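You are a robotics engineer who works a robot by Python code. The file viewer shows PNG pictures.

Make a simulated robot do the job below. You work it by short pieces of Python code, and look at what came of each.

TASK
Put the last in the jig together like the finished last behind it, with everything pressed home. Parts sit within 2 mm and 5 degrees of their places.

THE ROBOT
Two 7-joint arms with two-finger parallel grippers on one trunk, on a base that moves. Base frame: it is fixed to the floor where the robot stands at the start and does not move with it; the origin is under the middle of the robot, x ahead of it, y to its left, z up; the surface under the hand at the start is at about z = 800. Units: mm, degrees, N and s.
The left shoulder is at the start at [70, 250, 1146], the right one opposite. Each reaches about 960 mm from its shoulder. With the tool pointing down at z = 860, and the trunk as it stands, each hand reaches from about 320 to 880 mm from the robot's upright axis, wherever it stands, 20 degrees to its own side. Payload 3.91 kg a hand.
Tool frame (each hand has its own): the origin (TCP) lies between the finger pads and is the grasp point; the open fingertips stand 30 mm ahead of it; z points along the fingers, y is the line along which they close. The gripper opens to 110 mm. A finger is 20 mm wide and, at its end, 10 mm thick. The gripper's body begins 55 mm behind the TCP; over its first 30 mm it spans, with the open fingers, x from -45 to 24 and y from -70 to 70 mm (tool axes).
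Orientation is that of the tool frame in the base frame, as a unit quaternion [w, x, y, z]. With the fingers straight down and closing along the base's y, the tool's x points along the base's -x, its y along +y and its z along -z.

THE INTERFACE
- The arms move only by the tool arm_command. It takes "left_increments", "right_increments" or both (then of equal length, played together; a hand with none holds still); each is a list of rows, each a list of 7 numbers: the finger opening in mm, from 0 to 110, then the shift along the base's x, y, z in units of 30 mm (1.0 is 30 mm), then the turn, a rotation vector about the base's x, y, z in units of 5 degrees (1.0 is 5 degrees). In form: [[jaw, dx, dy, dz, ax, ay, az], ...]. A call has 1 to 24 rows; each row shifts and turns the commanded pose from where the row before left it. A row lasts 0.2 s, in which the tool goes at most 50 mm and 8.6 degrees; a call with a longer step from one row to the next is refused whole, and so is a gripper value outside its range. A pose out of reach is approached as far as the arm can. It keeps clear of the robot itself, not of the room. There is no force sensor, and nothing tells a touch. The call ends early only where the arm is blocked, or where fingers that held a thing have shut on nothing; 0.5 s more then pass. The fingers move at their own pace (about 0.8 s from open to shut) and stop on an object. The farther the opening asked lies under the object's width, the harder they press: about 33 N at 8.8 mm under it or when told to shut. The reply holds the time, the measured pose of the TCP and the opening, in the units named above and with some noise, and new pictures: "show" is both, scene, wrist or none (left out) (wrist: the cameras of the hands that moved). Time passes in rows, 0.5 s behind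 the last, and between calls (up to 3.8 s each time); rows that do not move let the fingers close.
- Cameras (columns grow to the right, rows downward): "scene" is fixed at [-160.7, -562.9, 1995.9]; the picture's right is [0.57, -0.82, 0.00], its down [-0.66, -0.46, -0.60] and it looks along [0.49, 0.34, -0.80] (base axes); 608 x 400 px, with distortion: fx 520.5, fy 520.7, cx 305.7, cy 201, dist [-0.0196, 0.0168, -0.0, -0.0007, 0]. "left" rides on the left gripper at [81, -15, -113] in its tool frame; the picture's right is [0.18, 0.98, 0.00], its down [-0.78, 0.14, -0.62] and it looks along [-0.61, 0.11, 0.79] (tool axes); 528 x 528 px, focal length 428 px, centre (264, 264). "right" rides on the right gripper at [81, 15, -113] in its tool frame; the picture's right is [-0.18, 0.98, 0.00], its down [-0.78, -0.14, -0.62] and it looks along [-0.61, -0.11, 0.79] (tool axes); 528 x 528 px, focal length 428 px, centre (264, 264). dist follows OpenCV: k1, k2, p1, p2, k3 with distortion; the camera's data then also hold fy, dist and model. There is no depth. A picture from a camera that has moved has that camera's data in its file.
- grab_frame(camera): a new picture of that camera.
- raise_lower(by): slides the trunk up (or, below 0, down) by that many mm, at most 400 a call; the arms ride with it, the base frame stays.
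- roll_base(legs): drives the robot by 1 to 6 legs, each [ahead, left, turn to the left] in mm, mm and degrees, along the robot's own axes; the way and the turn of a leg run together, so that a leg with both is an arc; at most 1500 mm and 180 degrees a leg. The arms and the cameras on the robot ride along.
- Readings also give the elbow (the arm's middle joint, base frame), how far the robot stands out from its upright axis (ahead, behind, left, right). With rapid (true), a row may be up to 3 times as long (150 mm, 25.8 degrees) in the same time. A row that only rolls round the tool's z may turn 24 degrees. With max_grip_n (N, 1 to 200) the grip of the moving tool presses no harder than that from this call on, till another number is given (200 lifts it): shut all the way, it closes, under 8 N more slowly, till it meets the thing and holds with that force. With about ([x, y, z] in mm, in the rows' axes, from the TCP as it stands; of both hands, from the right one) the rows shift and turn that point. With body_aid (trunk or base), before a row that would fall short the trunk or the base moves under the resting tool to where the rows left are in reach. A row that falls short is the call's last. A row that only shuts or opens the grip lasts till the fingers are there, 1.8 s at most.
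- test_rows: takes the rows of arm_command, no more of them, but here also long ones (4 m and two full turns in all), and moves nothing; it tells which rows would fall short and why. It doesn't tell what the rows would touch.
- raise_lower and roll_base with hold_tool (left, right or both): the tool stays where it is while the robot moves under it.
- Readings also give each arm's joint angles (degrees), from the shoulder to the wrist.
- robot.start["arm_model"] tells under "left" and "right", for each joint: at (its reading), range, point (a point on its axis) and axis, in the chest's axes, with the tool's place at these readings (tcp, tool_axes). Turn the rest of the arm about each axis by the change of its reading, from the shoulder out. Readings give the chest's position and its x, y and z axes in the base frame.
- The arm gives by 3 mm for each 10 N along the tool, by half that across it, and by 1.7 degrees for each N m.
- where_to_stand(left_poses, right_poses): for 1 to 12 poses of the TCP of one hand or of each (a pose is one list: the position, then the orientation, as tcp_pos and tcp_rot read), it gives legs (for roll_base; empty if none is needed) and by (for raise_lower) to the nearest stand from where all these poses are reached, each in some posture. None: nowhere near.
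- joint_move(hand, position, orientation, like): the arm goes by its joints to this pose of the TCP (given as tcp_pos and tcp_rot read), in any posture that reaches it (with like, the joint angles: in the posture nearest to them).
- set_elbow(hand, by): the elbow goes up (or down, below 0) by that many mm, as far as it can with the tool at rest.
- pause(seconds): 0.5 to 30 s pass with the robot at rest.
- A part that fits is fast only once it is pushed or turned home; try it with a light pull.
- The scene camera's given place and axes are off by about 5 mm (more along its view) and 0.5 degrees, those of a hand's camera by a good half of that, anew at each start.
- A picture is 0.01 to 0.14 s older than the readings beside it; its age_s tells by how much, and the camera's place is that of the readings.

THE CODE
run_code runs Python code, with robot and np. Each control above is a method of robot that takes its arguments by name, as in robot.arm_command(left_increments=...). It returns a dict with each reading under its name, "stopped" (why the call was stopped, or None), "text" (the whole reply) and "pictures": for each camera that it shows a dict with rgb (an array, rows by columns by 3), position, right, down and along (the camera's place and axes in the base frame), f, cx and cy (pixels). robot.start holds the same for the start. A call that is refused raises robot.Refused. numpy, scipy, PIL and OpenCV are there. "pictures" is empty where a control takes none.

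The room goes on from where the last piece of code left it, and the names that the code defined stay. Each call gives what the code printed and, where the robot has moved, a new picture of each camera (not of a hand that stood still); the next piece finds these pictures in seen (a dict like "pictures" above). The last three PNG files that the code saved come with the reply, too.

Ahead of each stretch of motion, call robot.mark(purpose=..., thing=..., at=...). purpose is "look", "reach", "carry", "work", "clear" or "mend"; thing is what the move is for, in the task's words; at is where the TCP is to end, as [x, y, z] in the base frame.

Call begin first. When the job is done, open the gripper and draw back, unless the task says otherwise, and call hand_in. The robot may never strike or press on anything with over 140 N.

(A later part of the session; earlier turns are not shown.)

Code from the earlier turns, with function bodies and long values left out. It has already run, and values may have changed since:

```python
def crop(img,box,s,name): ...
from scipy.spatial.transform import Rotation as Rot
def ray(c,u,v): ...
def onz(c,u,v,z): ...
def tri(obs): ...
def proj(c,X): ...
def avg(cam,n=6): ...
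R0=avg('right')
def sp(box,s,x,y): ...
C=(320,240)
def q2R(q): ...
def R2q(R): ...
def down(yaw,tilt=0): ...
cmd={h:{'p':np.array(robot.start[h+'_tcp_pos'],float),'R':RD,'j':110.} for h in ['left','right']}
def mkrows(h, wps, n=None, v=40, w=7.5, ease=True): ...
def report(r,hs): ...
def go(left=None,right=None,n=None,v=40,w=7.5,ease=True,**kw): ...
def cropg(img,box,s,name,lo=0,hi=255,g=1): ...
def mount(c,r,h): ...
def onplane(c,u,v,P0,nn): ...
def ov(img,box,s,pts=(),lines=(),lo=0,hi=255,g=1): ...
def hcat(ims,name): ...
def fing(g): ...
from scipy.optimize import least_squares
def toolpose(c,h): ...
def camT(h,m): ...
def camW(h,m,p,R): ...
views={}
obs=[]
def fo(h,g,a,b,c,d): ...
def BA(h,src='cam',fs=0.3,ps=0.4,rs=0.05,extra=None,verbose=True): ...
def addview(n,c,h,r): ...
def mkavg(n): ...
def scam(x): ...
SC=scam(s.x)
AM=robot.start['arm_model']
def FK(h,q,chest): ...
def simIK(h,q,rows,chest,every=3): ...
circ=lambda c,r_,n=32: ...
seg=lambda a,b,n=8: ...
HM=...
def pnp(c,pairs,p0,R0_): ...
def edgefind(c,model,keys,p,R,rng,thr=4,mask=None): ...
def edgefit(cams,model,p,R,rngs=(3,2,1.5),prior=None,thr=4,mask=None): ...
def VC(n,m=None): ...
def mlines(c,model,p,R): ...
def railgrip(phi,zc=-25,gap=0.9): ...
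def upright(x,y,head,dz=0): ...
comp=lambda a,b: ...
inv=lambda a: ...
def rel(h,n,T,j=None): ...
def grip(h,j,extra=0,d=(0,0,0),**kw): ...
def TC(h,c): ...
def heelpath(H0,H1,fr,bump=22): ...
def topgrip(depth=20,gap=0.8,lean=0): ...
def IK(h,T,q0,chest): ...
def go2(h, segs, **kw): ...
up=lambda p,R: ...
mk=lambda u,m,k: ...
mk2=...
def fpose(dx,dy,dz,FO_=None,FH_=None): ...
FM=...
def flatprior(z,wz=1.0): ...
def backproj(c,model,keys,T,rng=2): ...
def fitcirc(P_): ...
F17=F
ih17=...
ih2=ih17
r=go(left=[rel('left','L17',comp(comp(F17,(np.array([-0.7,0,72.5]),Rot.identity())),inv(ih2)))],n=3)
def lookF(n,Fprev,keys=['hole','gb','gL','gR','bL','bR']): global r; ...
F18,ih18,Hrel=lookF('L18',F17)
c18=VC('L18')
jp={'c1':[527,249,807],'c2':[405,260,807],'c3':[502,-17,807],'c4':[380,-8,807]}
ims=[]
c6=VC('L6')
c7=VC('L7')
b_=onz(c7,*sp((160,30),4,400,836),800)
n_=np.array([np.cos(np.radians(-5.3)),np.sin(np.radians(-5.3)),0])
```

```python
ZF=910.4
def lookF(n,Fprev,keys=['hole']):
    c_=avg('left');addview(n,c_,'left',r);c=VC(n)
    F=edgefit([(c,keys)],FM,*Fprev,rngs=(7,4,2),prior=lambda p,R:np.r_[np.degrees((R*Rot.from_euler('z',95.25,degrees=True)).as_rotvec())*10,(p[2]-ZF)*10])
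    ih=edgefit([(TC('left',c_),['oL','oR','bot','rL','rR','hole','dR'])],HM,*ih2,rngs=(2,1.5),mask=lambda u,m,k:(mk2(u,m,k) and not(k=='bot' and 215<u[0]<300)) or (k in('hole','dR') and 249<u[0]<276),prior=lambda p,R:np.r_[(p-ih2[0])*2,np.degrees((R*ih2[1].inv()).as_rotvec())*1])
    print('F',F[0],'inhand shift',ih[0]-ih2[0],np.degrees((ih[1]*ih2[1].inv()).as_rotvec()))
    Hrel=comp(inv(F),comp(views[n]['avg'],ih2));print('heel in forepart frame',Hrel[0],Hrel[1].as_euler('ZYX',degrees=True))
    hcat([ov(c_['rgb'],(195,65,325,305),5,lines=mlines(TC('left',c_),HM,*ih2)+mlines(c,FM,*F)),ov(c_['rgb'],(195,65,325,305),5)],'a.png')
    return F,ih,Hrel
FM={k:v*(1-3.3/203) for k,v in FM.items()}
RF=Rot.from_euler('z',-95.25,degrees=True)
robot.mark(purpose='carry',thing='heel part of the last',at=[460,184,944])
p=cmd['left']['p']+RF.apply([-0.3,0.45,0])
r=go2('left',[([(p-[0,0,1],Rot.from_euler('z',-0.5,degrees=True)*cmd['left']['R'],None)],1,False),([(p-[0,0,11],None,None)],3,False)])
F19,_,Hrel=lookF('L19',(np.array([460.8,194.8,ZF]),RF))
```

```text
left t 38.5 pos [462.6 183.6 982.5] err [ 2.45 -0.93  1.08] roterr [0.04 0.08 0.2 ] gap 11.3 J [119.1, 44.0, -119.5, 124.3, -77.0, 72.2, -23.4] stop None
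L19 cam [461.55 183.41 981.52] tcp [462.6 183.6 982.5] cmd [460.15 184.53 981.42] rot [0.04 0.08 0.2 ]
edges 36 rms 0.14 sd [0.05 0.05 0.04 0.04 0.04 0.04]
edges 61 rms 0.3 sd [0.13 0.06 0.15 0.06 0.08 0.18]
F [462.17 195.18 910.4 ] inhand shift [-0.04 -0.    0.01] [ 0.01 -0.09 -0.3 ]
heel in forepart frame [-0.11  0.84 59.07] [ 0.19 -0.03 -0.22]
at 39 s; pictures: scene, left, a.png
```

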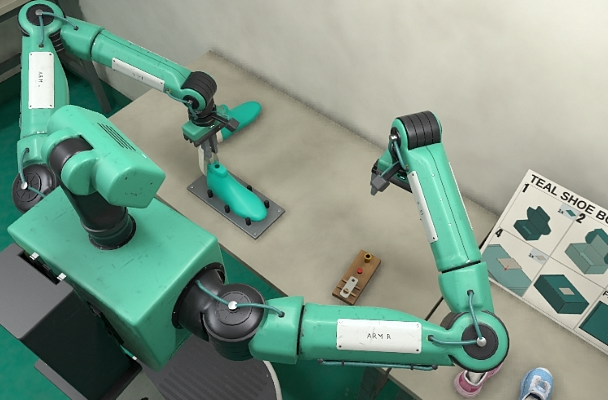

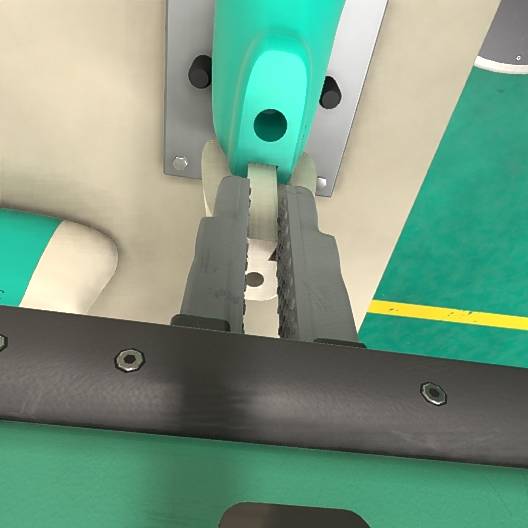

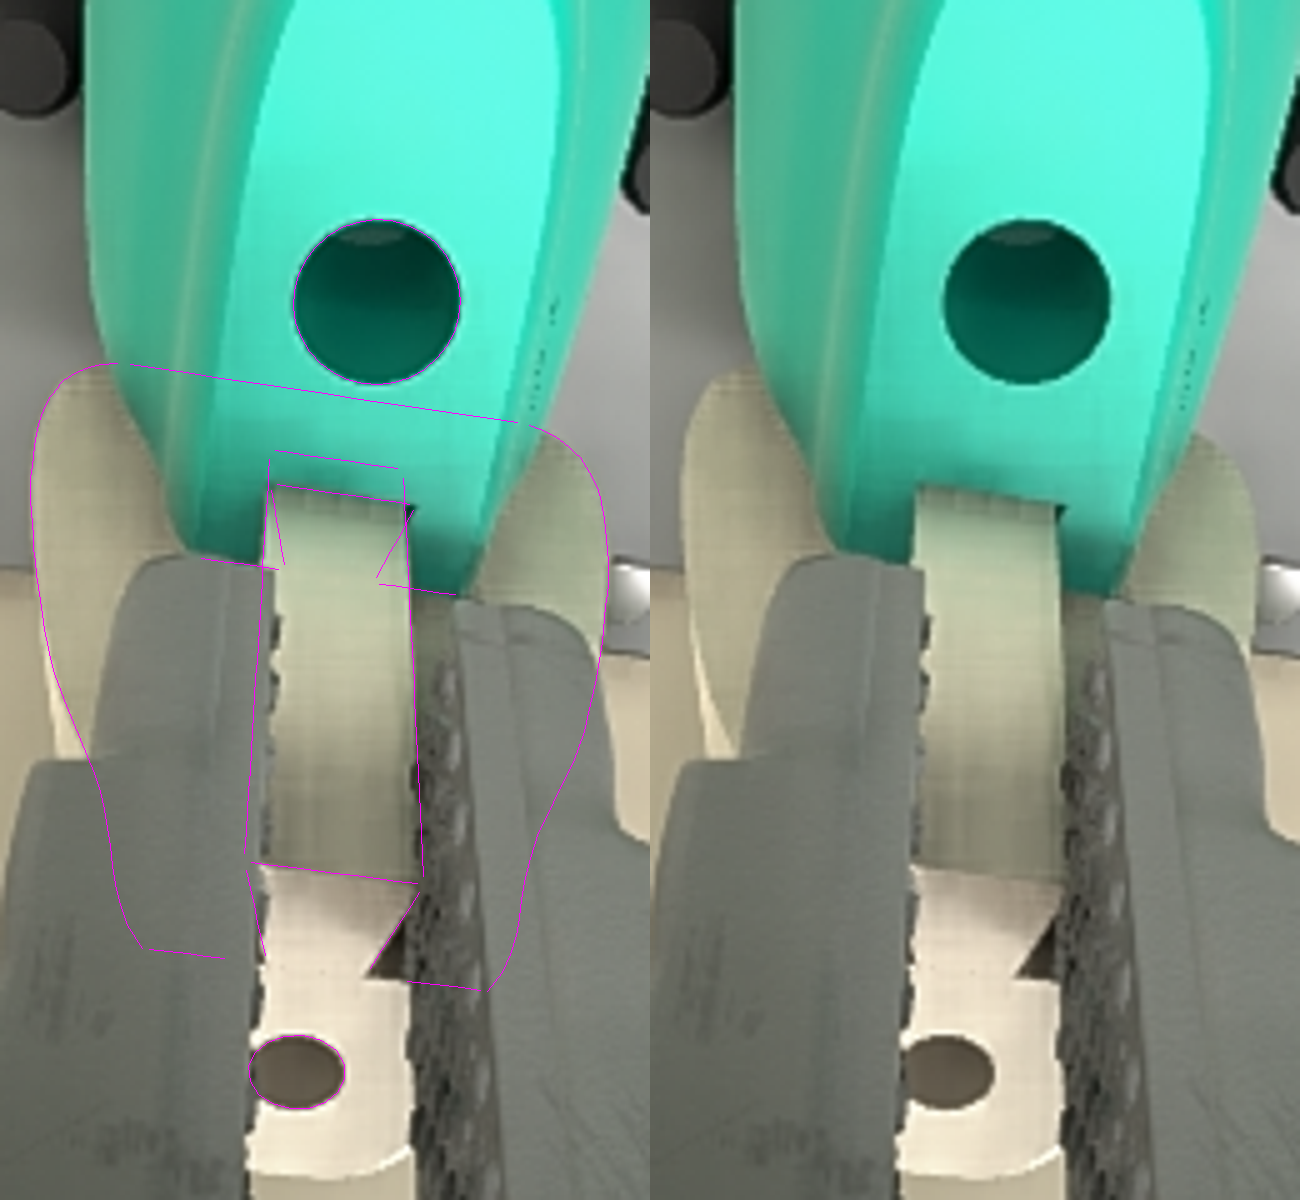

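```python
p=cmd['left']['p']+RF.apply([-0.2,-0.6,-38.8])
r=go(left=[(p,None,None)],n=7)
F20,_,Hrel=lookF('L20',F19)
```

```text
left t 40.3 pos [461.8 183.6 942.1] err [ 2.23 -1.19 -0.52] roterr [ 0.12 -0.01  0.2 ] gap 11.3 J [115.0, 43.5, -121.4, 124.7, -82.4, 69.3, -21.3] stop None
L20 cam [461.08 183.95 942.76] tcp [461.8 183.6 942.1] cmd [459.57 184.79 942.62] rot [ 0.06 -0.    0.14]
edges 36 rms 0.19 sd [0.05 0.05 0.04 0.04 0.04 0.04]
edges 48 rms 0.45 sd [0.14 0.06 0.15 0.07 0.15 0.32]
F [462.54 194.94 910.41] inhand shift [0.04 0.06 0.02] [-0.03 -0.28  0.66]
heel in forepart frame [-0.53 -0.18 19.5 ] [ 0.13 -0.01 -0.14]
at 40 s; pictures: scene, left, a.png
```

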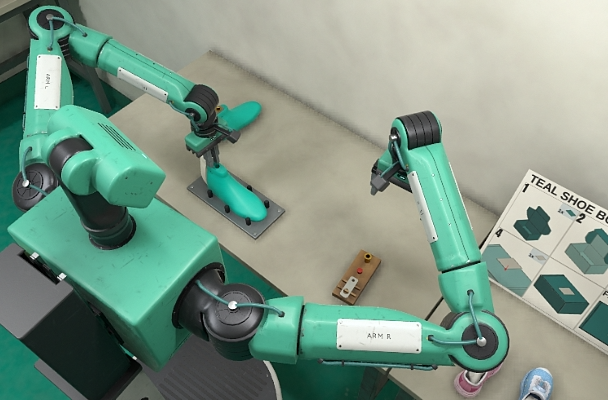

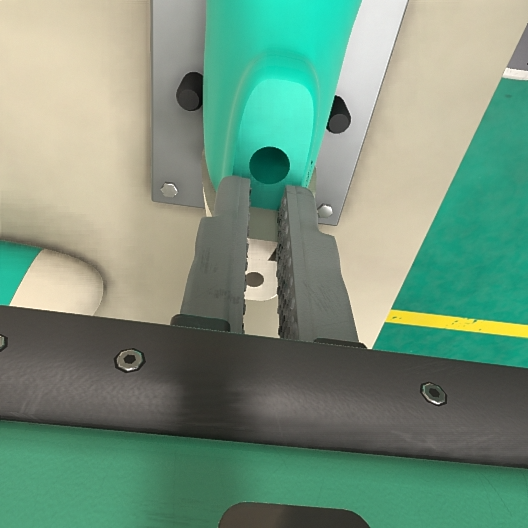

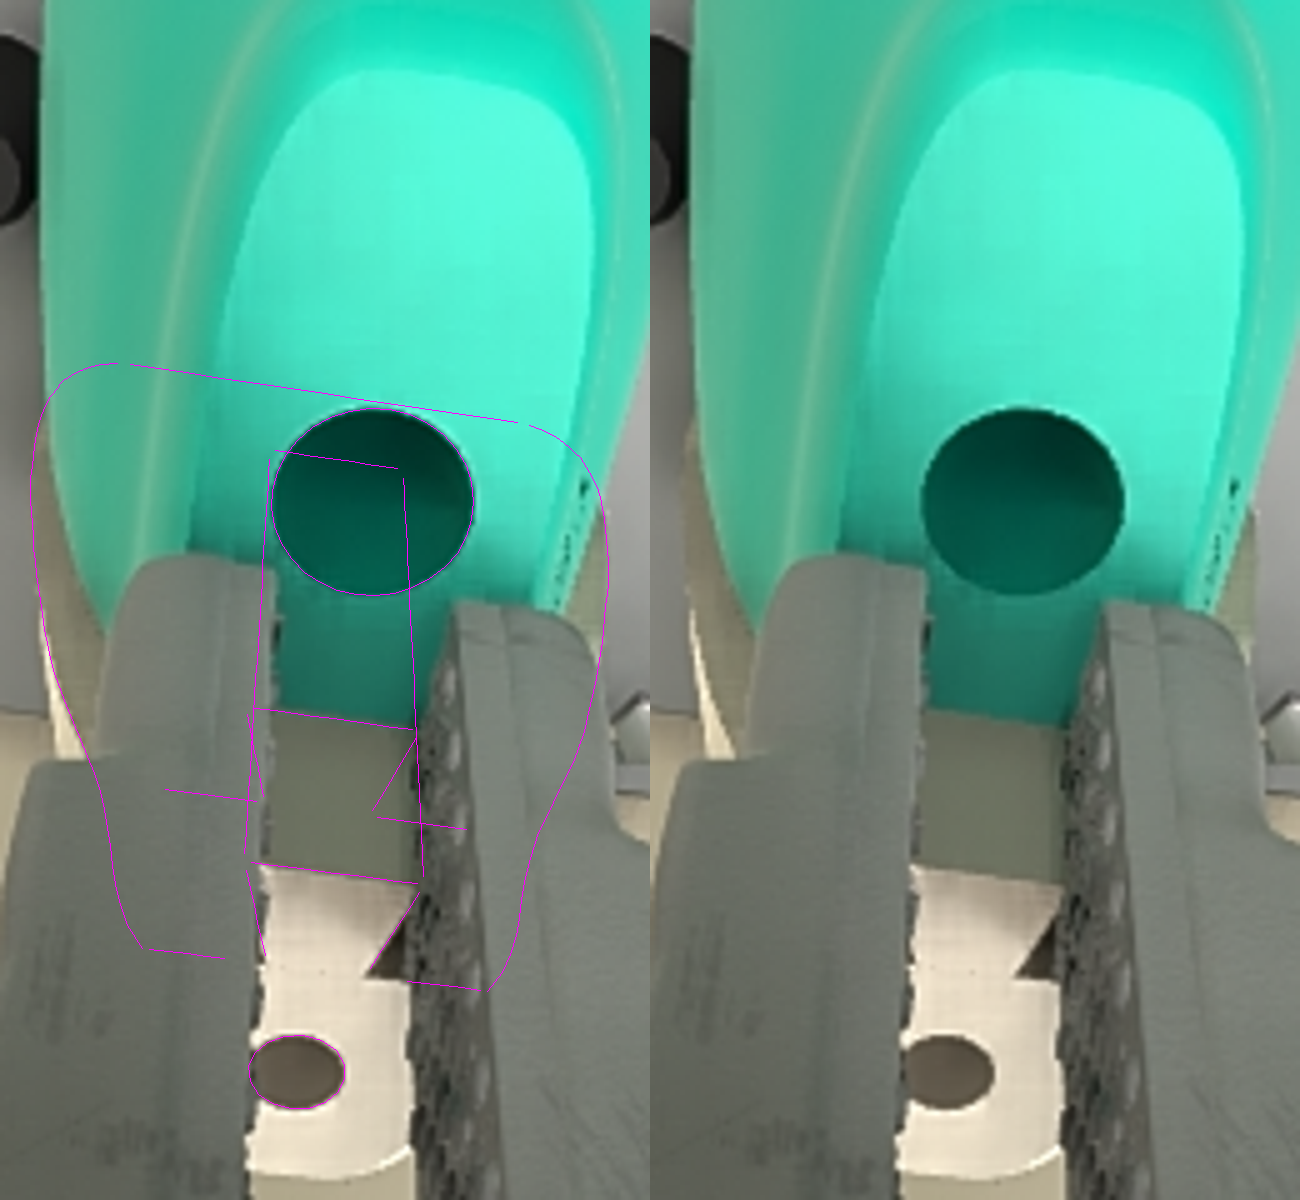

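```python
robot.mark(purpose='work',thing='heel part of the last',at=[463,205,940])
r=grip('left',17,0)
L21=avg('left');addview('L21',L21,'left',r);c=VC('L21')
def fitF(c,Fprev,rngs=(7,4,2)):return edgefit([(c,['hole'])],FM,*Fprev,rngs=rngs,prior=lambda p,R:np.r_[np.degrees((R*RF.inv()).as_rotvec())*10,(p[2]-ZF)*10])
F21=fitF(c,F20);print(F21[0])
hcat([ov(L21['rgb'],(225,140,305,305),7,lines=[proj(c,F21[1].apply(HM[k]+[-.3,0,dz])+F21[0]) for k in ['hole','rT'] for dz in (0,10)]),ov(L21['rgb'],(225,140,305,305),7)],'a.png')
```

```text
left t 40.8 pos [460.6 184.2 942.3] err [ 1.03 -0.59 -0.32] roterr [ 0.12 -0.01  0.2 ] gap 17.3 J [114.9, 43.4, -121.4, 124.7, -82.4, 69.2, -21.3] stop None
L21 cam [459.81 183.18 942.19] tcp [460.6 184.2 942.3] cmd [459.57 184.79 942.62] rot [ 0.07 -0.    0.17]
edges 36 rms 0.23 sd [0.05 0.05 0.04 0.04 0.04 0.04]
[461.45 195.09 910.41]
at 41 s; pictures: scene, left, a.png
```

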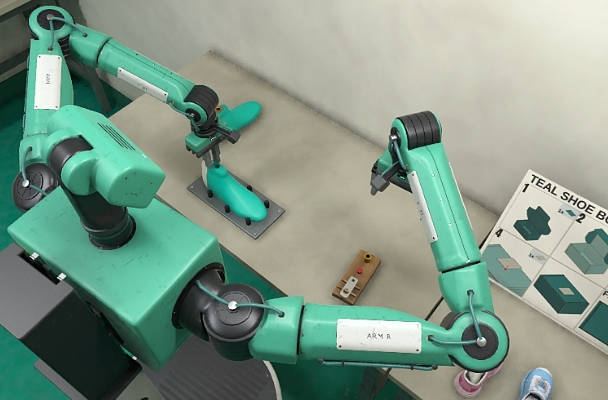

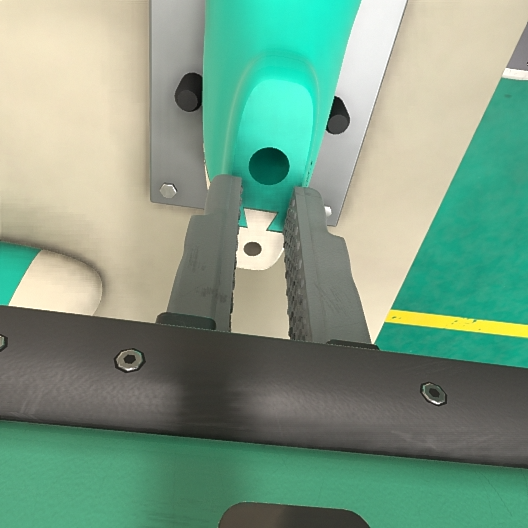

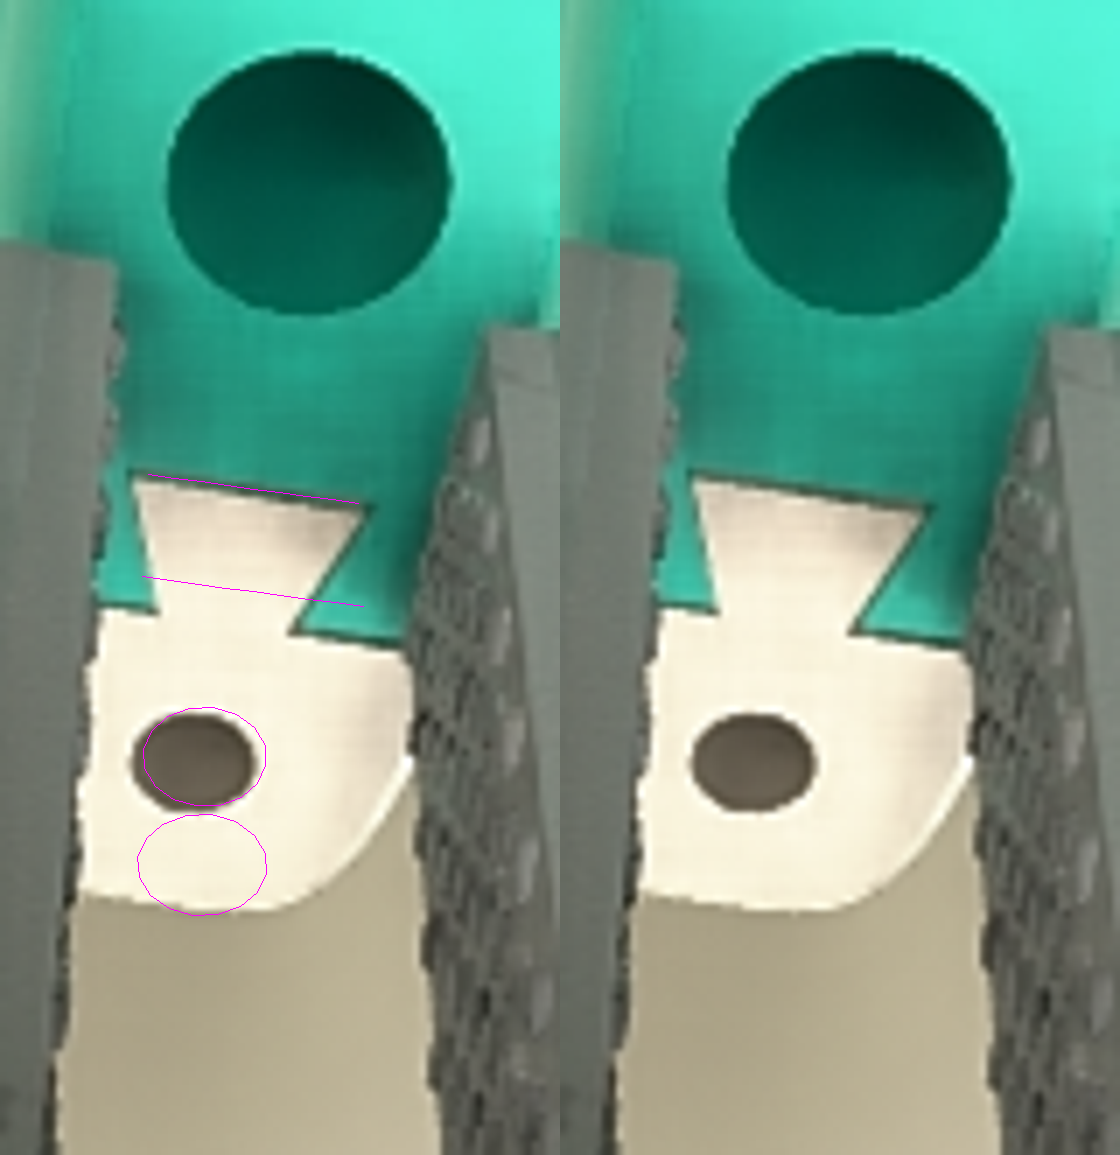

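```python
p=cmd['left']['p'].copy();pb=p+RF.apply([-21.5,0.5,0])
r=go2('left',[([(p+RF.apply([-6,0,4]),None,0),(pb+[0,0,4],None,0)],3,False),([(pb+[0,0,-2],None,None)],1,False),([(pb+[0,0,-10],None,None)],3,False)])
L22=avg('left');addview('L22',L22,'left',r);c=VC('L22')
F22=edgefit([(c,['hole'])],FM,*F21,rngs=(7,4,2),prior=lambda p,R:np.r_[np.degrees((R*RF.inv()).as_rotvec())*10,(p[2]-ZF)*.3]);print(F22[0])
print(r['text'])
cmd['right']['p']=np.array(r['right_tcp_pos'])
ch=np.array(r['chest position'])
for y0,y1 in [(2,84.75),(-178,-95.25)]:
    rows,_=mkrows('right',[([450,-320,1000],down(y0/2),40),([400,-305,850],down(y0),40),([400,-305,900],None,None),([440,-50,980],down((y0+y1)/2),None),([461,187,970],down(y1),None),([461,187,941],None,None)],n=24)
    print(robot.test_rows(right_increments=rows)['text']);simIK('right',r['right_joint angles'],rows,ch,4)
```

```text
left t 42.4 pos [464.4 205.7 940.4] err [ 2.37 -0.45  7.78] roterr [ 0.1  -0.33  0.04] gap 0.0 J [115.9, 46.3, -123.1, 124.5, -82.9, 69.3, -24.4] stop None
L22 cam [463.2  205.49 940.77] tcp [464.4 205.7 940.4] cmd [462.03 206.15 932.62] rot [ 0.06 -0.3   0.07]
edges 36 rms 0.13 sd [0.05 0.15 0.44 0.04 0.04 0.04]
[461.69 194.91 911.34]
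t: 42.4
left_tcp_pos: [464.4, 205.7, 940.4]
left_tcp_rot: [0.003, -0.667, 0.745, 0.002]
left_finger_gap: 0.0
left_joint angles: [115.9, 46.3, -123.1, 124.5, -82.9, 69.3, -24.4]
left_elbow: [335.3, 525.6, 1261.0]
right_tcp_pos: [491.7, -347.5, 1124.1]
right_tcp_rot: [-0.001, 0.0, 1.0, 0.0]
right_finger_gap: 110.1
right_joint angles: [91.2, 63.0, -64.2, 112.1, -78.7, 114.4, -128.3]
right_elbow: [269.4, -599.1, 1159.6]
left joints allow a turn about the tool's z of: [140.0, -200.0]
trunk travel left (down, up): [-581.0, 359.0]
robot x, y, heading: [-1.5, -1.0, -0.2]
stands out: [550.0, 290.0, 609.0, 680.0]
chest position: [2.4, -1.1, 1145.8]
chest axes: [[1.0, 0.0002, -0.002], [-0.0002, 1.0, 0.0007], [0.002, -0.0007, 1.0]]
right hand would fall short: row 22, 23 (row 22: the arm would meet the other arm; short by 37.0 mm and 6.0 degrees; the last pose is in reach with the trunk moved by -200.0 mm; with body_aid the robot looks for a place from which the rows are in reach)
3 [  79.   68.  -70.  126.  -87.  101. -124.] elbow [ 232. -614. 1124.] wrist [ 446. -319. 1194.] res 0.0
7 [  64.   71.  -80.  132. -106.   85. -120.] elbow [ 206. -620. 1085.] wrist [ 398. -305. 1050.] res 0.0
11 [  74.   55.  -76.  133.  -97.   96. -120.] elbow [ 305. -566. 1084.] wrist [ 410. -213. 1123.] res 0.0
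15 [  81.   30.  -77.  122.  -92.  101. -129.] elbow [ 421. -432. 1096.] wrist [ 433.  -69. 1169.] res 0.0
19 [  83.    8.  -80.  104.  -94.  100. -151.] elbow [ 465. -282. 1105.] wrist [ 448.   82. 1169.] res 0.0
23 [  82.   -7.  -84.   87.  -98.   96. -171.] elbow [ 460. -182. 1098.] wrist [ 458.  186. 1135.] res 0.0
right hand would fall short: row 22, 23, 24 (row 22: the arm would meet the other arm; short by 29.0 mm and 5.0 degrees; the last pose is in reach with the trunk moved by -200.0 mm; with body_aid the robot looks for a place from which the rows are in reach)
3 [ 87.  66. -68. 120. -82. 107. -82.] elbow [ 246. -608. 1146.] wrist [ 467. -333. 1257.] res 0.0
7 [ 81.  69. -73. 126. -88.  99. -29.] elbow [ 231. -615. 1128.] wrist [ 444. -317. 1186.] res 0.0
11 [ 72.  70. -78. 131. -98.  90.  24.] elbow [ 215. -620. 1104.] wrist [ 417. -309. 1102.] res 0.0
15 [ 71.  65. -77. 134. -98.  92.  60.] elbow [ 245. -605. 1093.] wrist [ 404. -270. 1105.] res 0.0
19 [ 83.  22. -78. 116. -92. 101.  45.] elbow [ 444. -379. 1104.] wrist [ 441.  -15. 1173.] res 0.0
23 [ 83.  -7. -85.  87. -97.  96.   9.] elbow [ 460. -180. 1102.] wrist [ 458.  189. 1135.] res 0.0
at 42 s; pictures: scene, left
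```

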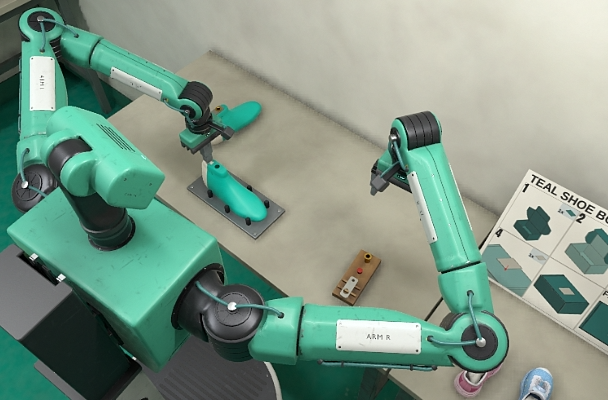

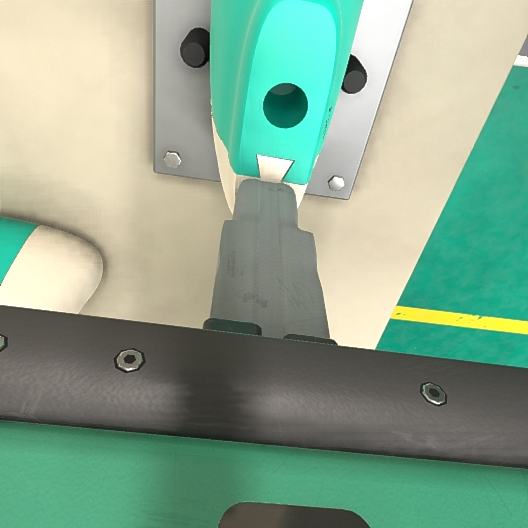

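```python
lo,hi=np.array(AM['right']['range']).T
for ez in [950,1000,1050,1100,1150,1200,1250]:
    T=(np.array([461,187,945.]),down(84.75))
    def f(x):
        a,b,pts=FK('right',x,ch);return np.r_[a-T[0],np.degrees((b*T[1].inv()).as_rotvec())*3,pts[3][2]-ez]
    print(ez,least_squares(f,[82,-7,-84,87,-98,96,-171]).x.round(1))
print(FK('right',r['right_joint angles'],ch)[1].as_euler('ZYX',degrees=True))
for p in [(477,365),(398,483),(313,608)]: print('parts',onz(SC,*sp(C,12,*p),828))
```

```text
950 [  57.2  -15.4  -58.6   86.7 -130.5  122.  -184. ]
1000 [  66.6  -10.8  -68.1   86.7 -116.4  112.8 -177.1]
1050 [  74.9   -8.2  -76.6   86.7 -106.1  104.1 -173.6]
1100 [  82.7   -6.9  -84.5   86.7  -97.4   95.8 -171.9]
1150 [  90.4   -6.7  -92.3   86.7  -89.3   87.6 -171.4]
1200 [  98.1   -7.5 -100.1   86.7  -81.    79.4 -172.1]
1250 [ 106.    -9.5 -108.1   86.7  -71.8   70.9 -174.2]
[179.98   0.33 179.99]
parts [ 442.89 -303.96  828.  ]
parts [ 409.35 -304.92  828.  ]
parts [ 374.57 -305.69  828.  ]
at 42 s; pictures: none, as the robot has not moved
```

```python
robot.mark(purpose='clear',thing='heel part of the last',at=[463,212,975])
r=go(left=[([462,207,950],None,None),([463,212,975],None,None)],n=2)
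L23=avg('left');addview('L23',L23,'left',r)
robot.mark(purpose='reach',thing='top plate',at=[392,-305,850])
r=go(left=[([470,290,1040],None,30),([490,470,1090],None,60)],right=[([440,-320,1010],down(-89),80)],w=8)
R1=avg('right');addview('R1',R1,'right',r)
ov(L23['rgb'],(220,20,340,200),6).save('a.png')
```

```text
left t 43.3 pos [464.3 209.2 973.1] err [ 1.3 -2.8 -1.9] roterr [0.04 0.08 0.12] gap 0.0 J [118.8, 47.9, -120.7, 124.8, -78.8, 73.0, -26.2] stop None
L23 cam [462.53 208.92 971.59] tcp [464.3 209.2 973.1] cmd [463. 212. 975.] rot [0.06 0.06 0.1 ]
left t 47.1 pos [ 491.2  468.1 1090.7] err [ 1.2 -1.9  0.7] roterr [0.12 0.16 0.04] gap 58.5 J [134.8, 75.1, -121.7, 107.2, -76.6, 98.7, -66.4] stop None
right t 47.1 pos [ 441.2 -320.2 1011.9] err [ 1.2 -0.2  1.9] roterr [0.  0.  0.3] gap 81.1 J [88.5, 70.0, -78.3, 127.4, -84.2, 98.4, -33.4] stop None
R1 cam [ 440.07 -320.5  1010.59] tcp [ 441.2 -320.2 1011.9] cmd [ 440. -320. 1010.] rot [0.01 0.03 0.31]
at 47 s; pictures: scene, right, left, a.png
```

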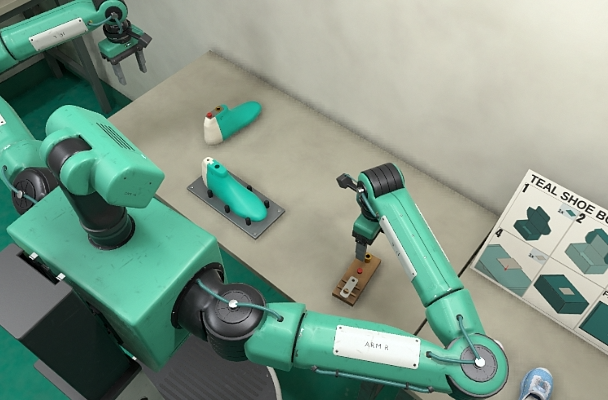

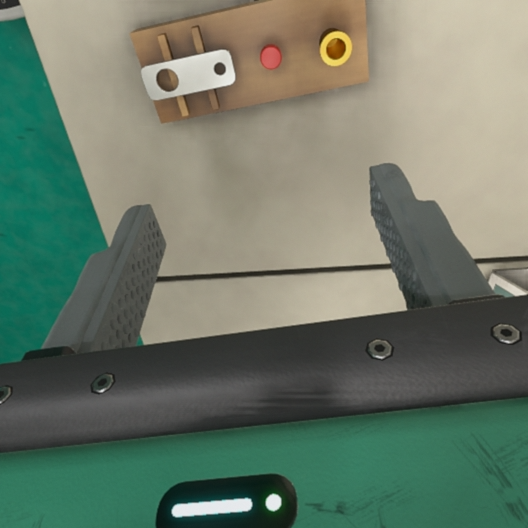

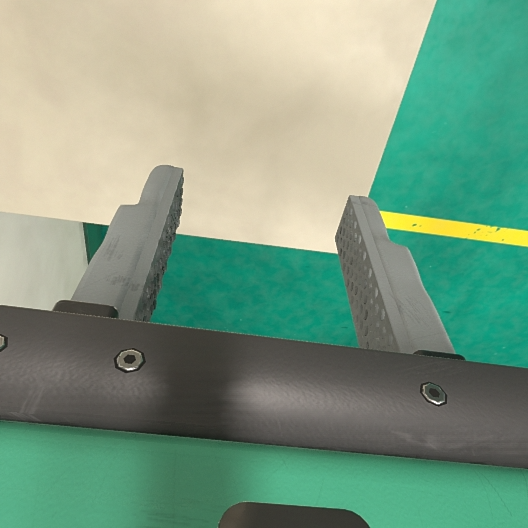

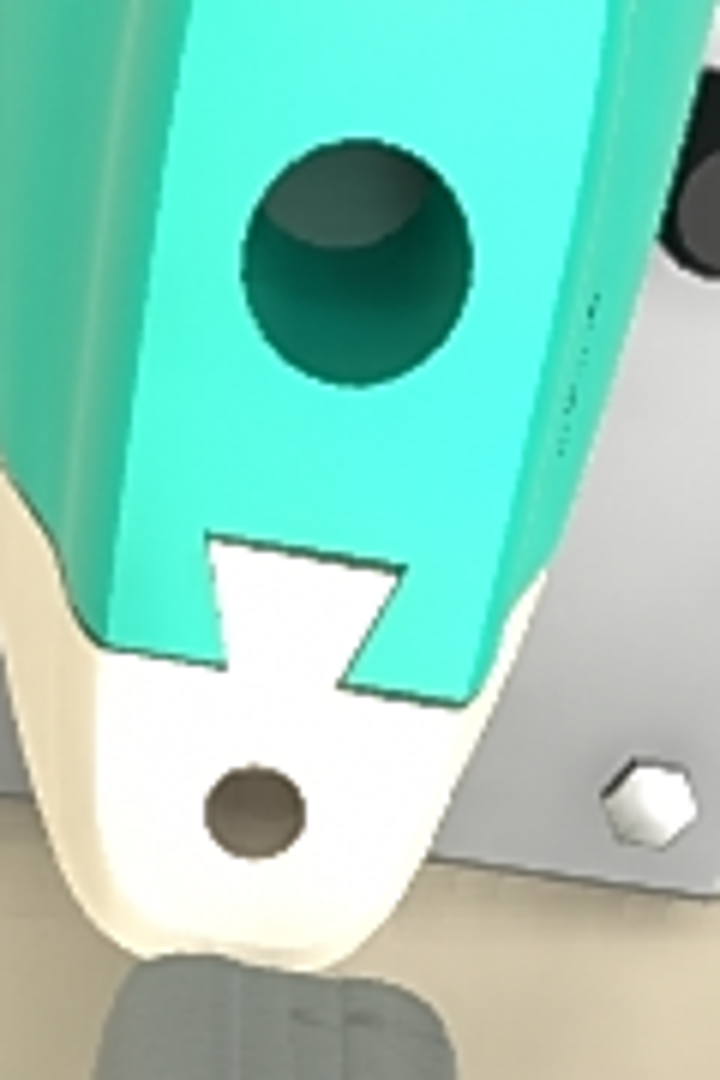

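```python
ZF=910.5
def circfit(c,ctr,rad,rngs=(4,2,1.5),mask=None,n=48,thr=3):
    ctr=np.array(ctr,float)
    for rng in rngs:
        es=edgefind(c,{'c':circ([0,0,0],rad,n)},['c'],ctr,Rot.identity(),rng,thr,mask)
        P_=np.array([onz(c,*e[1],ctr[2]) for e in es]);x=fitcirc(P_);ctr[:2]=x[:2];rad=x[2]
    return ctr,round(float(rad),2),len(es),round(float(np.std(np.linalg.norm(P_[:,:2]-x[:2],axis=1))),2)
c=VC('L23')
a_=circfit(c,onz(c,*sp((220,20),6,357,261),ZF),7.1);b_=circfit(c,onz(c,*sp((220,20),6,255,812),ZF),3.5);d=a_[0]-b_[0]
print(a_,b_,np.linalg.norm(d),np.degrees(np.arctan2(d[1],d[0])))
for dz in [20,25,30]:print(dz,np.linalg.norm((onz(c,*sp((220,20),6,340,248),ZF-dz)-a_[0])[:2]))
ov(R1['rgb'],(125,0,375,130),6).save('a.png')
for c_,g,nm in [(R0,110,'b.png'),(R1,81.1,'c.png')]:
    hcat([ov(c_['rgb'],(90,195,180,275),7),ov(c_['rgb'],(355,145,445,225),7)],nm)
```

```text
(array([459.95, 168.26, 910.5 ]), 7.06, 48, 0.04) (array([463.89, 204.21, 910.5 ]), 3.5, 48, 0.07) 36.16349506257962 -96.2545689010508
20 3.6833660967992237
25 4.840966342199139
30 6.009974420007705
at 47 s; pictures: a.png, b.png, c.png
```

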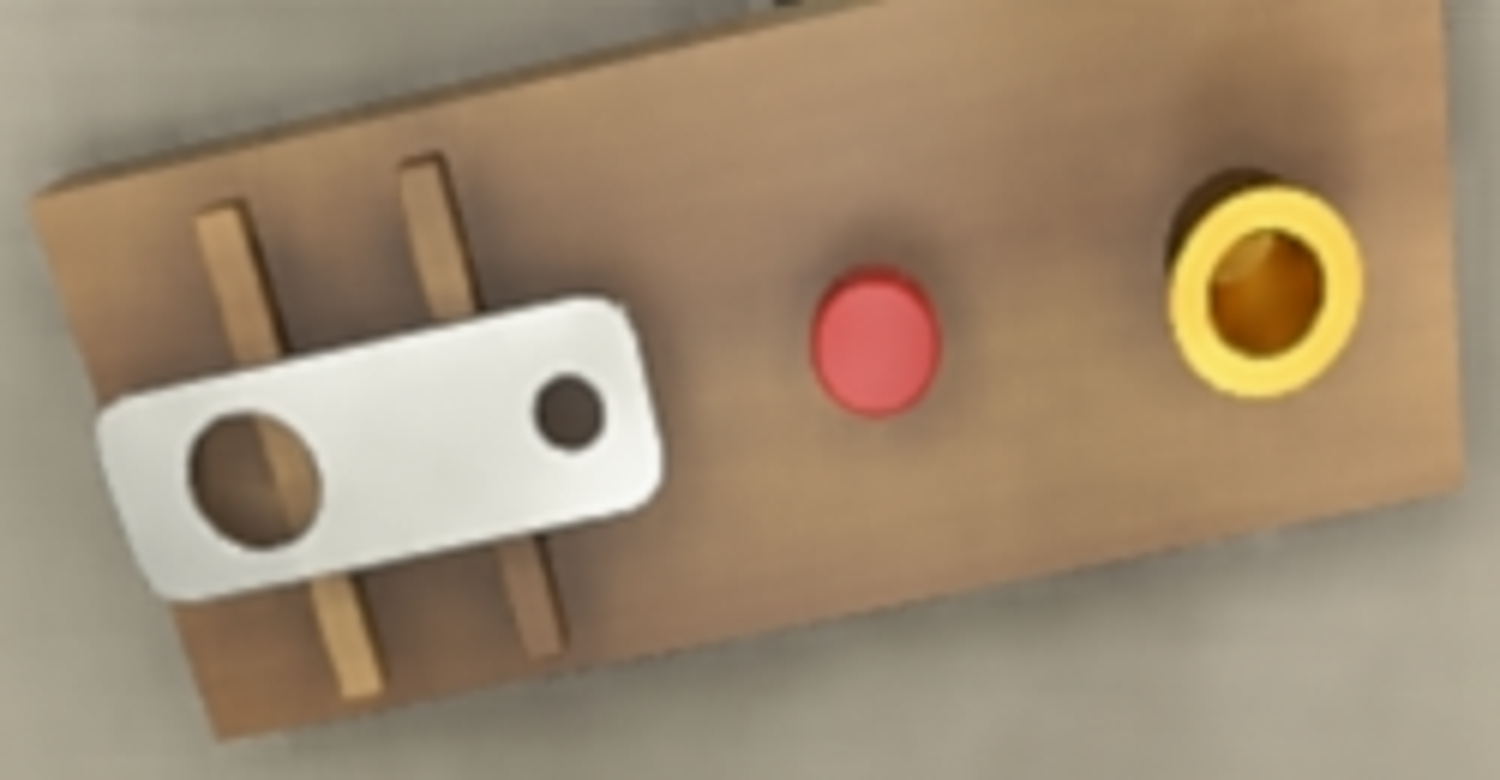

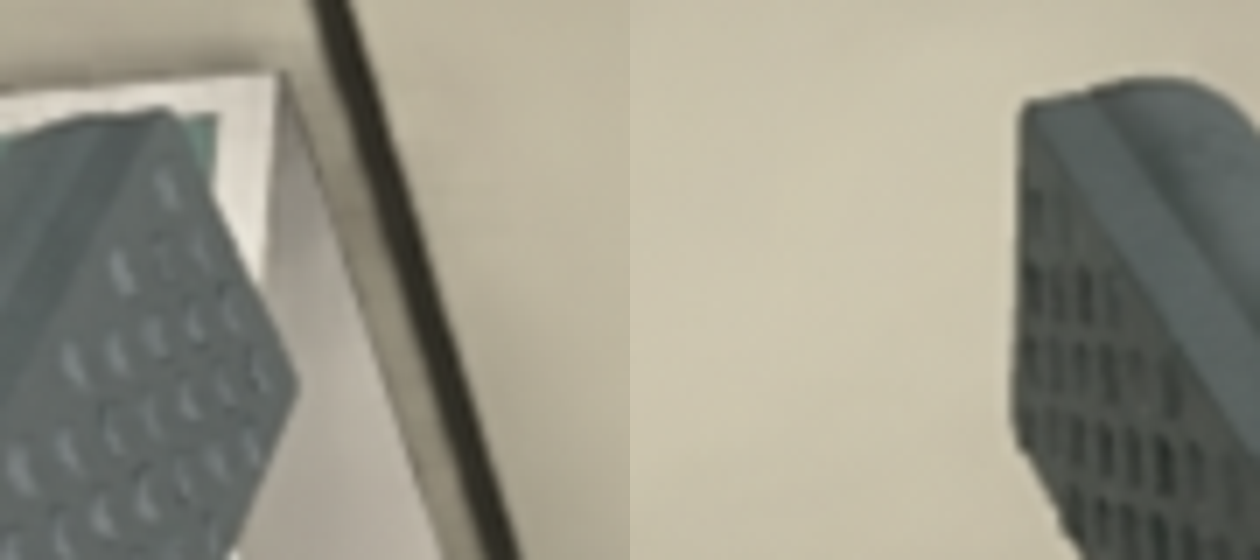

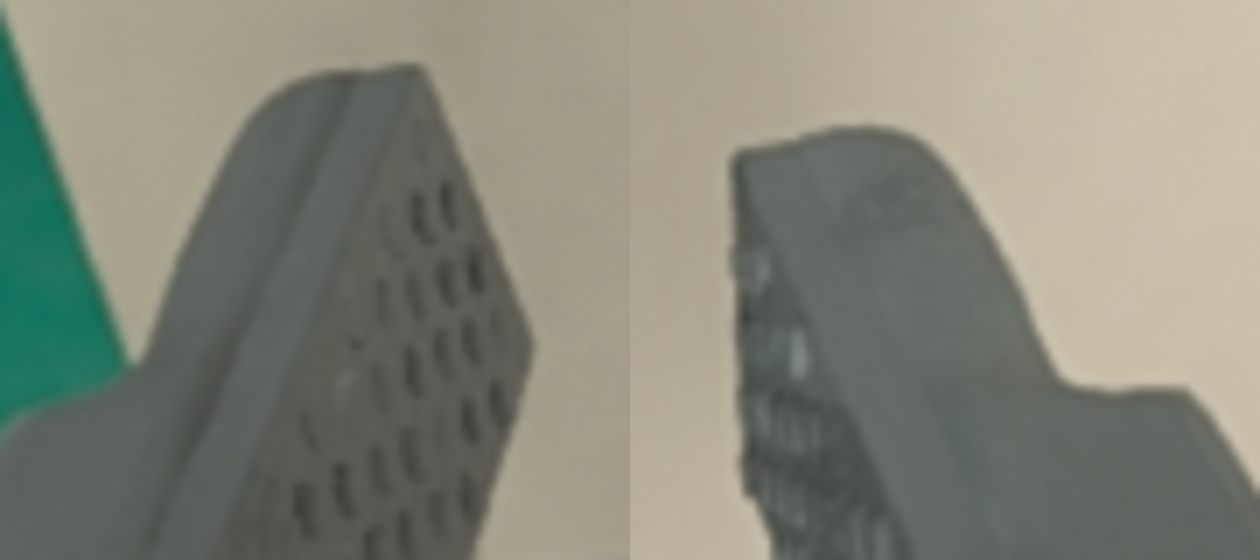

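```python
fo('right',110.1,sp((90,195),7,171,107),sp((90,195),7,302,386),sp((355,145),7,1020-630,102),sp((355,145),7,1008-630,425))
fo('right',81.1,sp((90,195),7,420,61),sp((90,195),7,537,346),sp((355,145),7,730-630,151),None)
Q=(125,0)
obs+=[('R0','thim',sp((260,0),9,512,333)),('R0','bA',sp((260,0),9,822,468),.8),('R0','bB',sp((260,0),9,232,608),.8),
      ('R1','thim',sp(Q,6,1266,291)),('R1','bB',sp(Q,6,1466,487),.8),('R1','pin',sp(Q,6,876,347)),('R1','ps',sp(Q,6,569,411)),('R1','pb',sp(Q,6,255,480)),('R1','bC',sp(Q,6,218,741),.8),('R1','bD',sp(Q,6,28,199),.8)]
mR,X,cs=BA('right','avg',ps=0.7,rs=0.1,fs=0.7)
for z in [825,830,835]:
    a_,b_=onz(cs['R1'],*sp(Q,6,569,411),z),onz(cs['R1'],*sp(Q,6,255,480),z);print(z,a_,b_,np.linalg.norm(a_-b_))
r=go(right=[([410,-306,915],down(-178),44)],w=8)
R2=avg('right');addview('R2',R2,'right',r)
ov(R2['rgb'],(180,0,330,230),5).save('a.png')
hcat([ov(R2['rgb'],(140,180,230,260),7),ov(R2['rgb'],(300,155,390,235),7)],'b.png')
```

```text
avg chi2 5.8 dof 16 mount [ 0.65 -1.26 -1.03  0.01 -0.02  0.33 -0.11] finger [ 0.69 -0.35 -0.04]
   R0 [ 0.05 -0.01  0.01 -0.   -0.   -0.  ]
   R1 [-0.05  0.01 -0.01  0.    0.    0.  ]
   bB [ 513.28 -329.3   817.49]
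   thim [ 489.32 -300.37  839.61]
825 [ 415.53 -303.24  825.  ] [ 379.7  -304.58  825.  ] 35.853661831475534
830 [ 416.18 -302.14  830.  ] [ 380.95 -303.46  830.  ] 35.253858725627246
835 [ 416.84 -301.04  835.  ] [ 382.21 -302.34  835.  ] 34.6540556197789
right t 50.4 pos [ 410.1 -306.6  915.8] err [ 0.1 -0.6  0.8] roterr [ 0.11  0.23 -0.17] gap 43.0 J [77.8, 71.3, -83.7, 133.0, -96.4, 88.8, 59.8] stop None
R2 cam [ 409.8  -306.3   916.06] tcp [ 410.1 -306.6  915.8] cmd [ 410. -306.  915.] rot [ 0.03  0.28 -0.13]
at 50 s; pictures: scene, right, a.png, b.png
```

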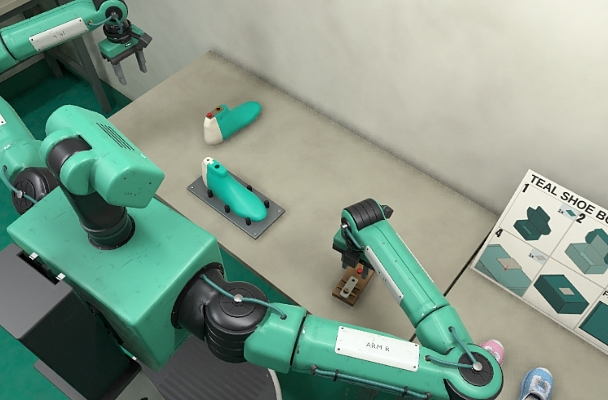

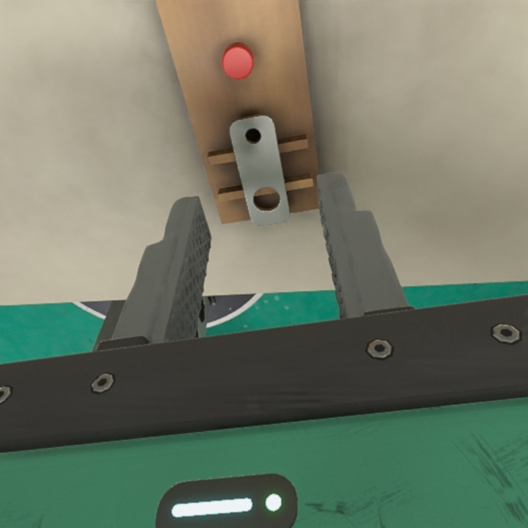

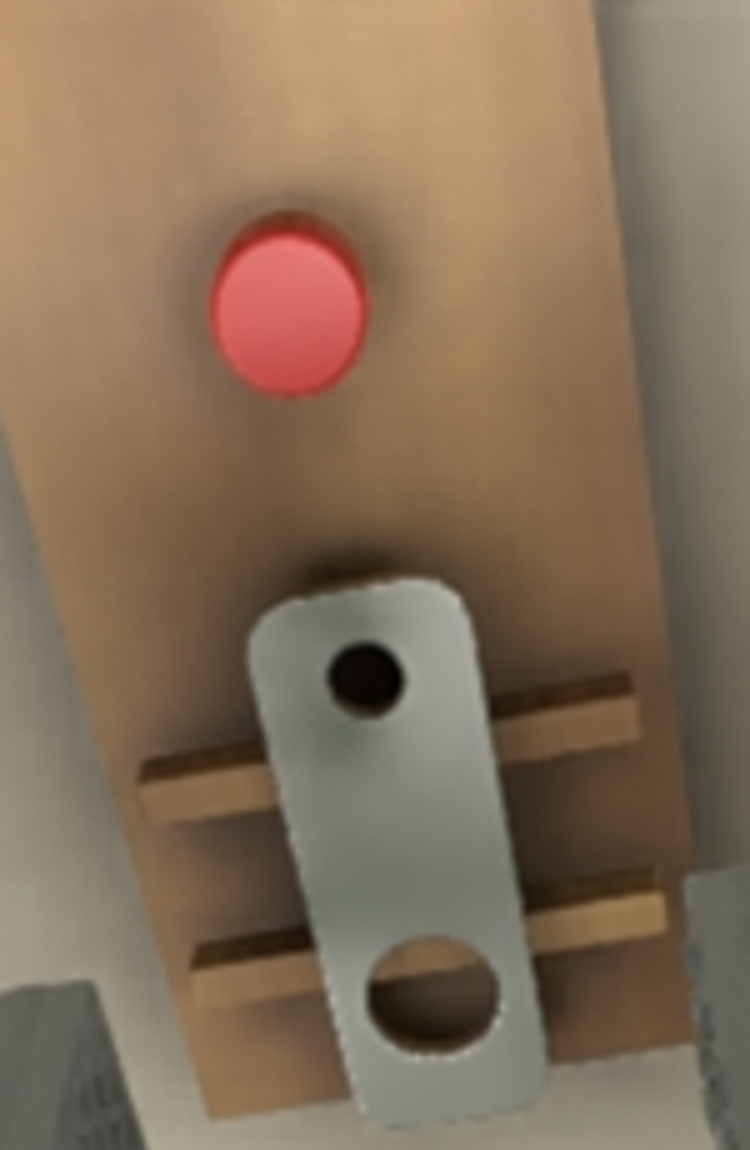

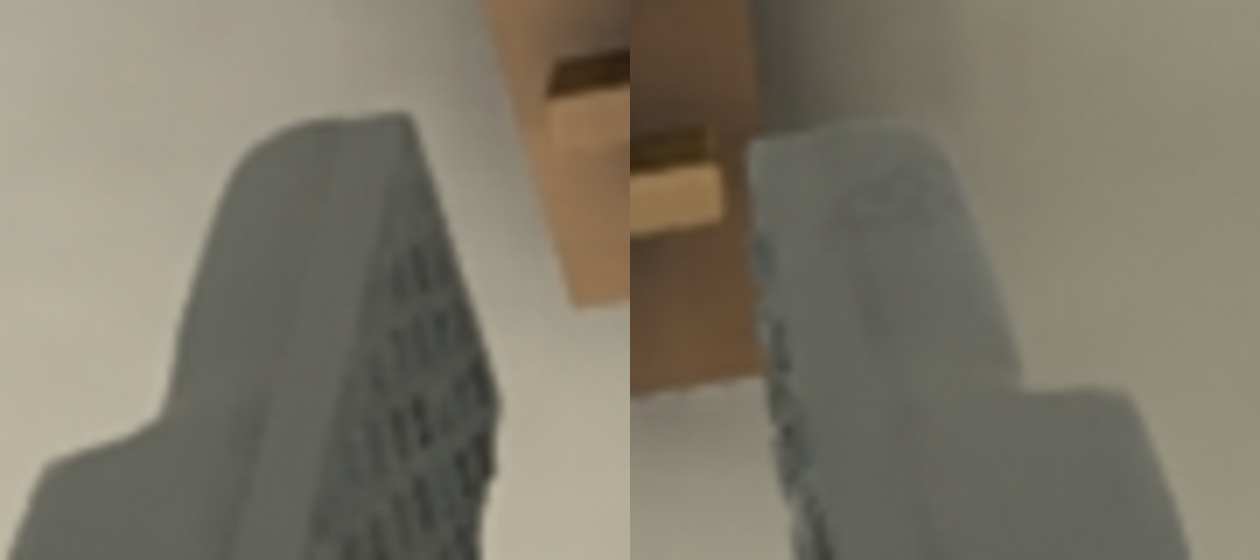

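```python
fo('right',43.0,sp((140,180),7,410,111),sp((140,180),7,503,400),sp((300,155),7,748-630,141),None)
Q2=(180,0)
obs+=[('R2','pin',sp(Q2,5,290,315)),('R2','ps',sp(Q2,5,366,680)),('R2','pb',sp(Q2,5,433,995)),('R2','bD',sp(Q2,5,209,1121),.8),
 ('R2','r1',sp(Q2,5,138,786),.8),('R1','r1',sp(Q,6,436,161),.8),('R2','r2',sp(Q2,5,636,692),.8),('R1','r2',sp(Q,6,563,654),.8),
 ('R2','r3',sp(Q2,5,190,970),.8),('R1','r3',sp(Q,6,233,207),.8),('R2','r4',sp(Q2,5,662,889),.8),('R1','r4',sp(Q,6,380,694),.8),('R2','r5',sp(Q2,5,667,930),.8),('R1','r5',sp(Q,6,343,700),.8)]
mR,X,cs=BA('right','avg',ps=0.7,rs=0.1,fs=0.7)
d=X['pb']-X['ps'];print(np.linalg.norm(d),np.degrees(np.arctan2(d[1],d[0])))
zp=(X['pb'][2]+X['ps'][2])/2
for n in ['R1','R2']:
    c=VC(n);print(circfit(c,np.r_[X['pb'][:2],zp],7.3),circfit(c,np.r_[X['ps'][:2],zp],3.8),circfit(c,X['pin'],6.8))
print(circfit(VC('R1'),X['thim'],10.3),circfit(VC('R1'),X['thim'],6.2))
c=VC('R2')
for p in [(250,660),(355,1100),(470,620),(548,1070),(350,588),(450,1122)]:print(onz(c,*sp(Q2,5,*p),zp))
```

```text
avg chi2 9.0 dof 31 mount [ 0.62 -1.08 -1.59  0.05 -0.02  0.34 -0.11] finger [ 0.87 -0.33 -0.02]
   R0 [ 0.07 -0.02  0.01 -0.   -0.01 -0.  ]
   R1 [-0.36  0.04 -0.15  0.01  0.02  0.  ]
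   R2 [ 0.3  -0.02  0.14 -0.01 -0.01  0.  ]
   bB [ 513.18 -329.2   816.72]
   bD [ 361.35 -274.87  815.45]
   pb [ 379.24 -304.29  824.82]
   pin [ 449.07 -301.94  825.38]
   ps [ 415.09 -302.98  824.87]
   r1 [ 406.41 -277.63  821.7 ]
   r2 [ 408.2  -329.36  821.27]
   r3 [ 384.31 -278.28  821.23]
   r4 [ 386.04 -330.23  821.34]
   r5 [ 381.49 -330.23  821.87]
   thim [ 489.15 -300.19  838.94]
35.87002755810418 -177.90486630018134
(array([ 379.65, -304.55,  824.85]), 7.35, 48, 0.08) (array([ 415.55, -303.28,  824.85]), 3.86, 48, 0.05) (array([ 449.39, -302.01,  825.38]), 6.22, 48, 0.31)
(array([ 378.86, -304.25,  824.85]), 7.29, 48, 0.09) (array([ 414.71, -303.  ,  824.85]), 3.76, 48, 0.08) (array([ 448.42, -301.84,  825.38]), 6.48, 48, 0.19)
(array([ 489.56, -300.6 ,  838.94]), 9.65, 48, 0.07) (array([ 489.59, -300.6 ,  838.94]), 5.99, 48, 0.09)
[ 418.5  -292.14  824.85]
[ 367.12 -293.65  824.85]
[ 419.13 -313.9   824.85]
[ 367.68 -315.5   824.85]
[ 423.95 -302.99  824.85]
[ 362.58 -303.76  824.85]
at 50 s; pictures: none, as the robot has not moved
```

```python
XB=dict(X)
# plate frame: origin at the big hole on the top face, x from the small hole to the big one
PM={'big':circ([0,0,0],7.3,40),'small':circ([-35.9,0,0],3.8,24),'sL':seg([-38,10.9,0],[10,10.9,0],20),'sR':seg([-38,-10.9,0],[10,-10.9,0],20),'eS':seg([-45.1,-5,0],[-45.1,5,0],5),'eB':seg([16.3,-5,0],[16.3,5,0],5)}
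PT=(np.array([378.86,-304.25,824.85]),Rot.from_euler('z',-178.1,degrees=True))
Tg=(PT[0]+PT[1].apply([-15,0,27.0]),down(-178.1))
robot.mark(purpose='reach',thing='top plate',at=list(map(float,Tg[0])))
a_=rel('right','R2',(Tg[0]+[0,0,8],Tg[1]),32);b_=rel('right','R2',Tg,32)
r=go2('right',[([a_],3,True),([b_],2,False)])
R3=avg('right');addview('R3',R3,'right',r);c=VC('R3')
P3=edgefit([(c,['big','small'])],PM,*PT,rngs=(7,4,2),prior=flatprior(824.85,.5));print(P3[0],P3[1].as_euler('ZYX',degrees=True))
print('tool in plate',comp(inv(P3),views['R3']['avg'])[0])
ov(R3['rgb'],(190,40,340,300),4,lines=mlines(c,PM,*P3)).save('a.png')
```

```text
right t 51.8 pos [ 394.6 -304.1  851.6] err [ 0.7  -0.8   0.68] roterr [ 0.03  0.17 -0.2 ] gap 32.2 J [72.4, 71.2, -90.1, 133.7, -106.1, 81.7, 61.7] stop None
R3 cam [ 393.48 -303.55  853.71] tcp [ 394.6 -304.1  851.6] cmd [ 393.9  -303.3   850.92] rot [ 0.06  0.12 -0.18]
edges 64 rms 0.3 sd [0.14 0.05 0.25 0.04 0.04 0.11]
[ 379.25 -304.48  825.66] [-178.2   -0.     0. ]
tool in plate [-14.8   -0.19  26.99]
at 52 s; pictures: scene, right, a.png
```

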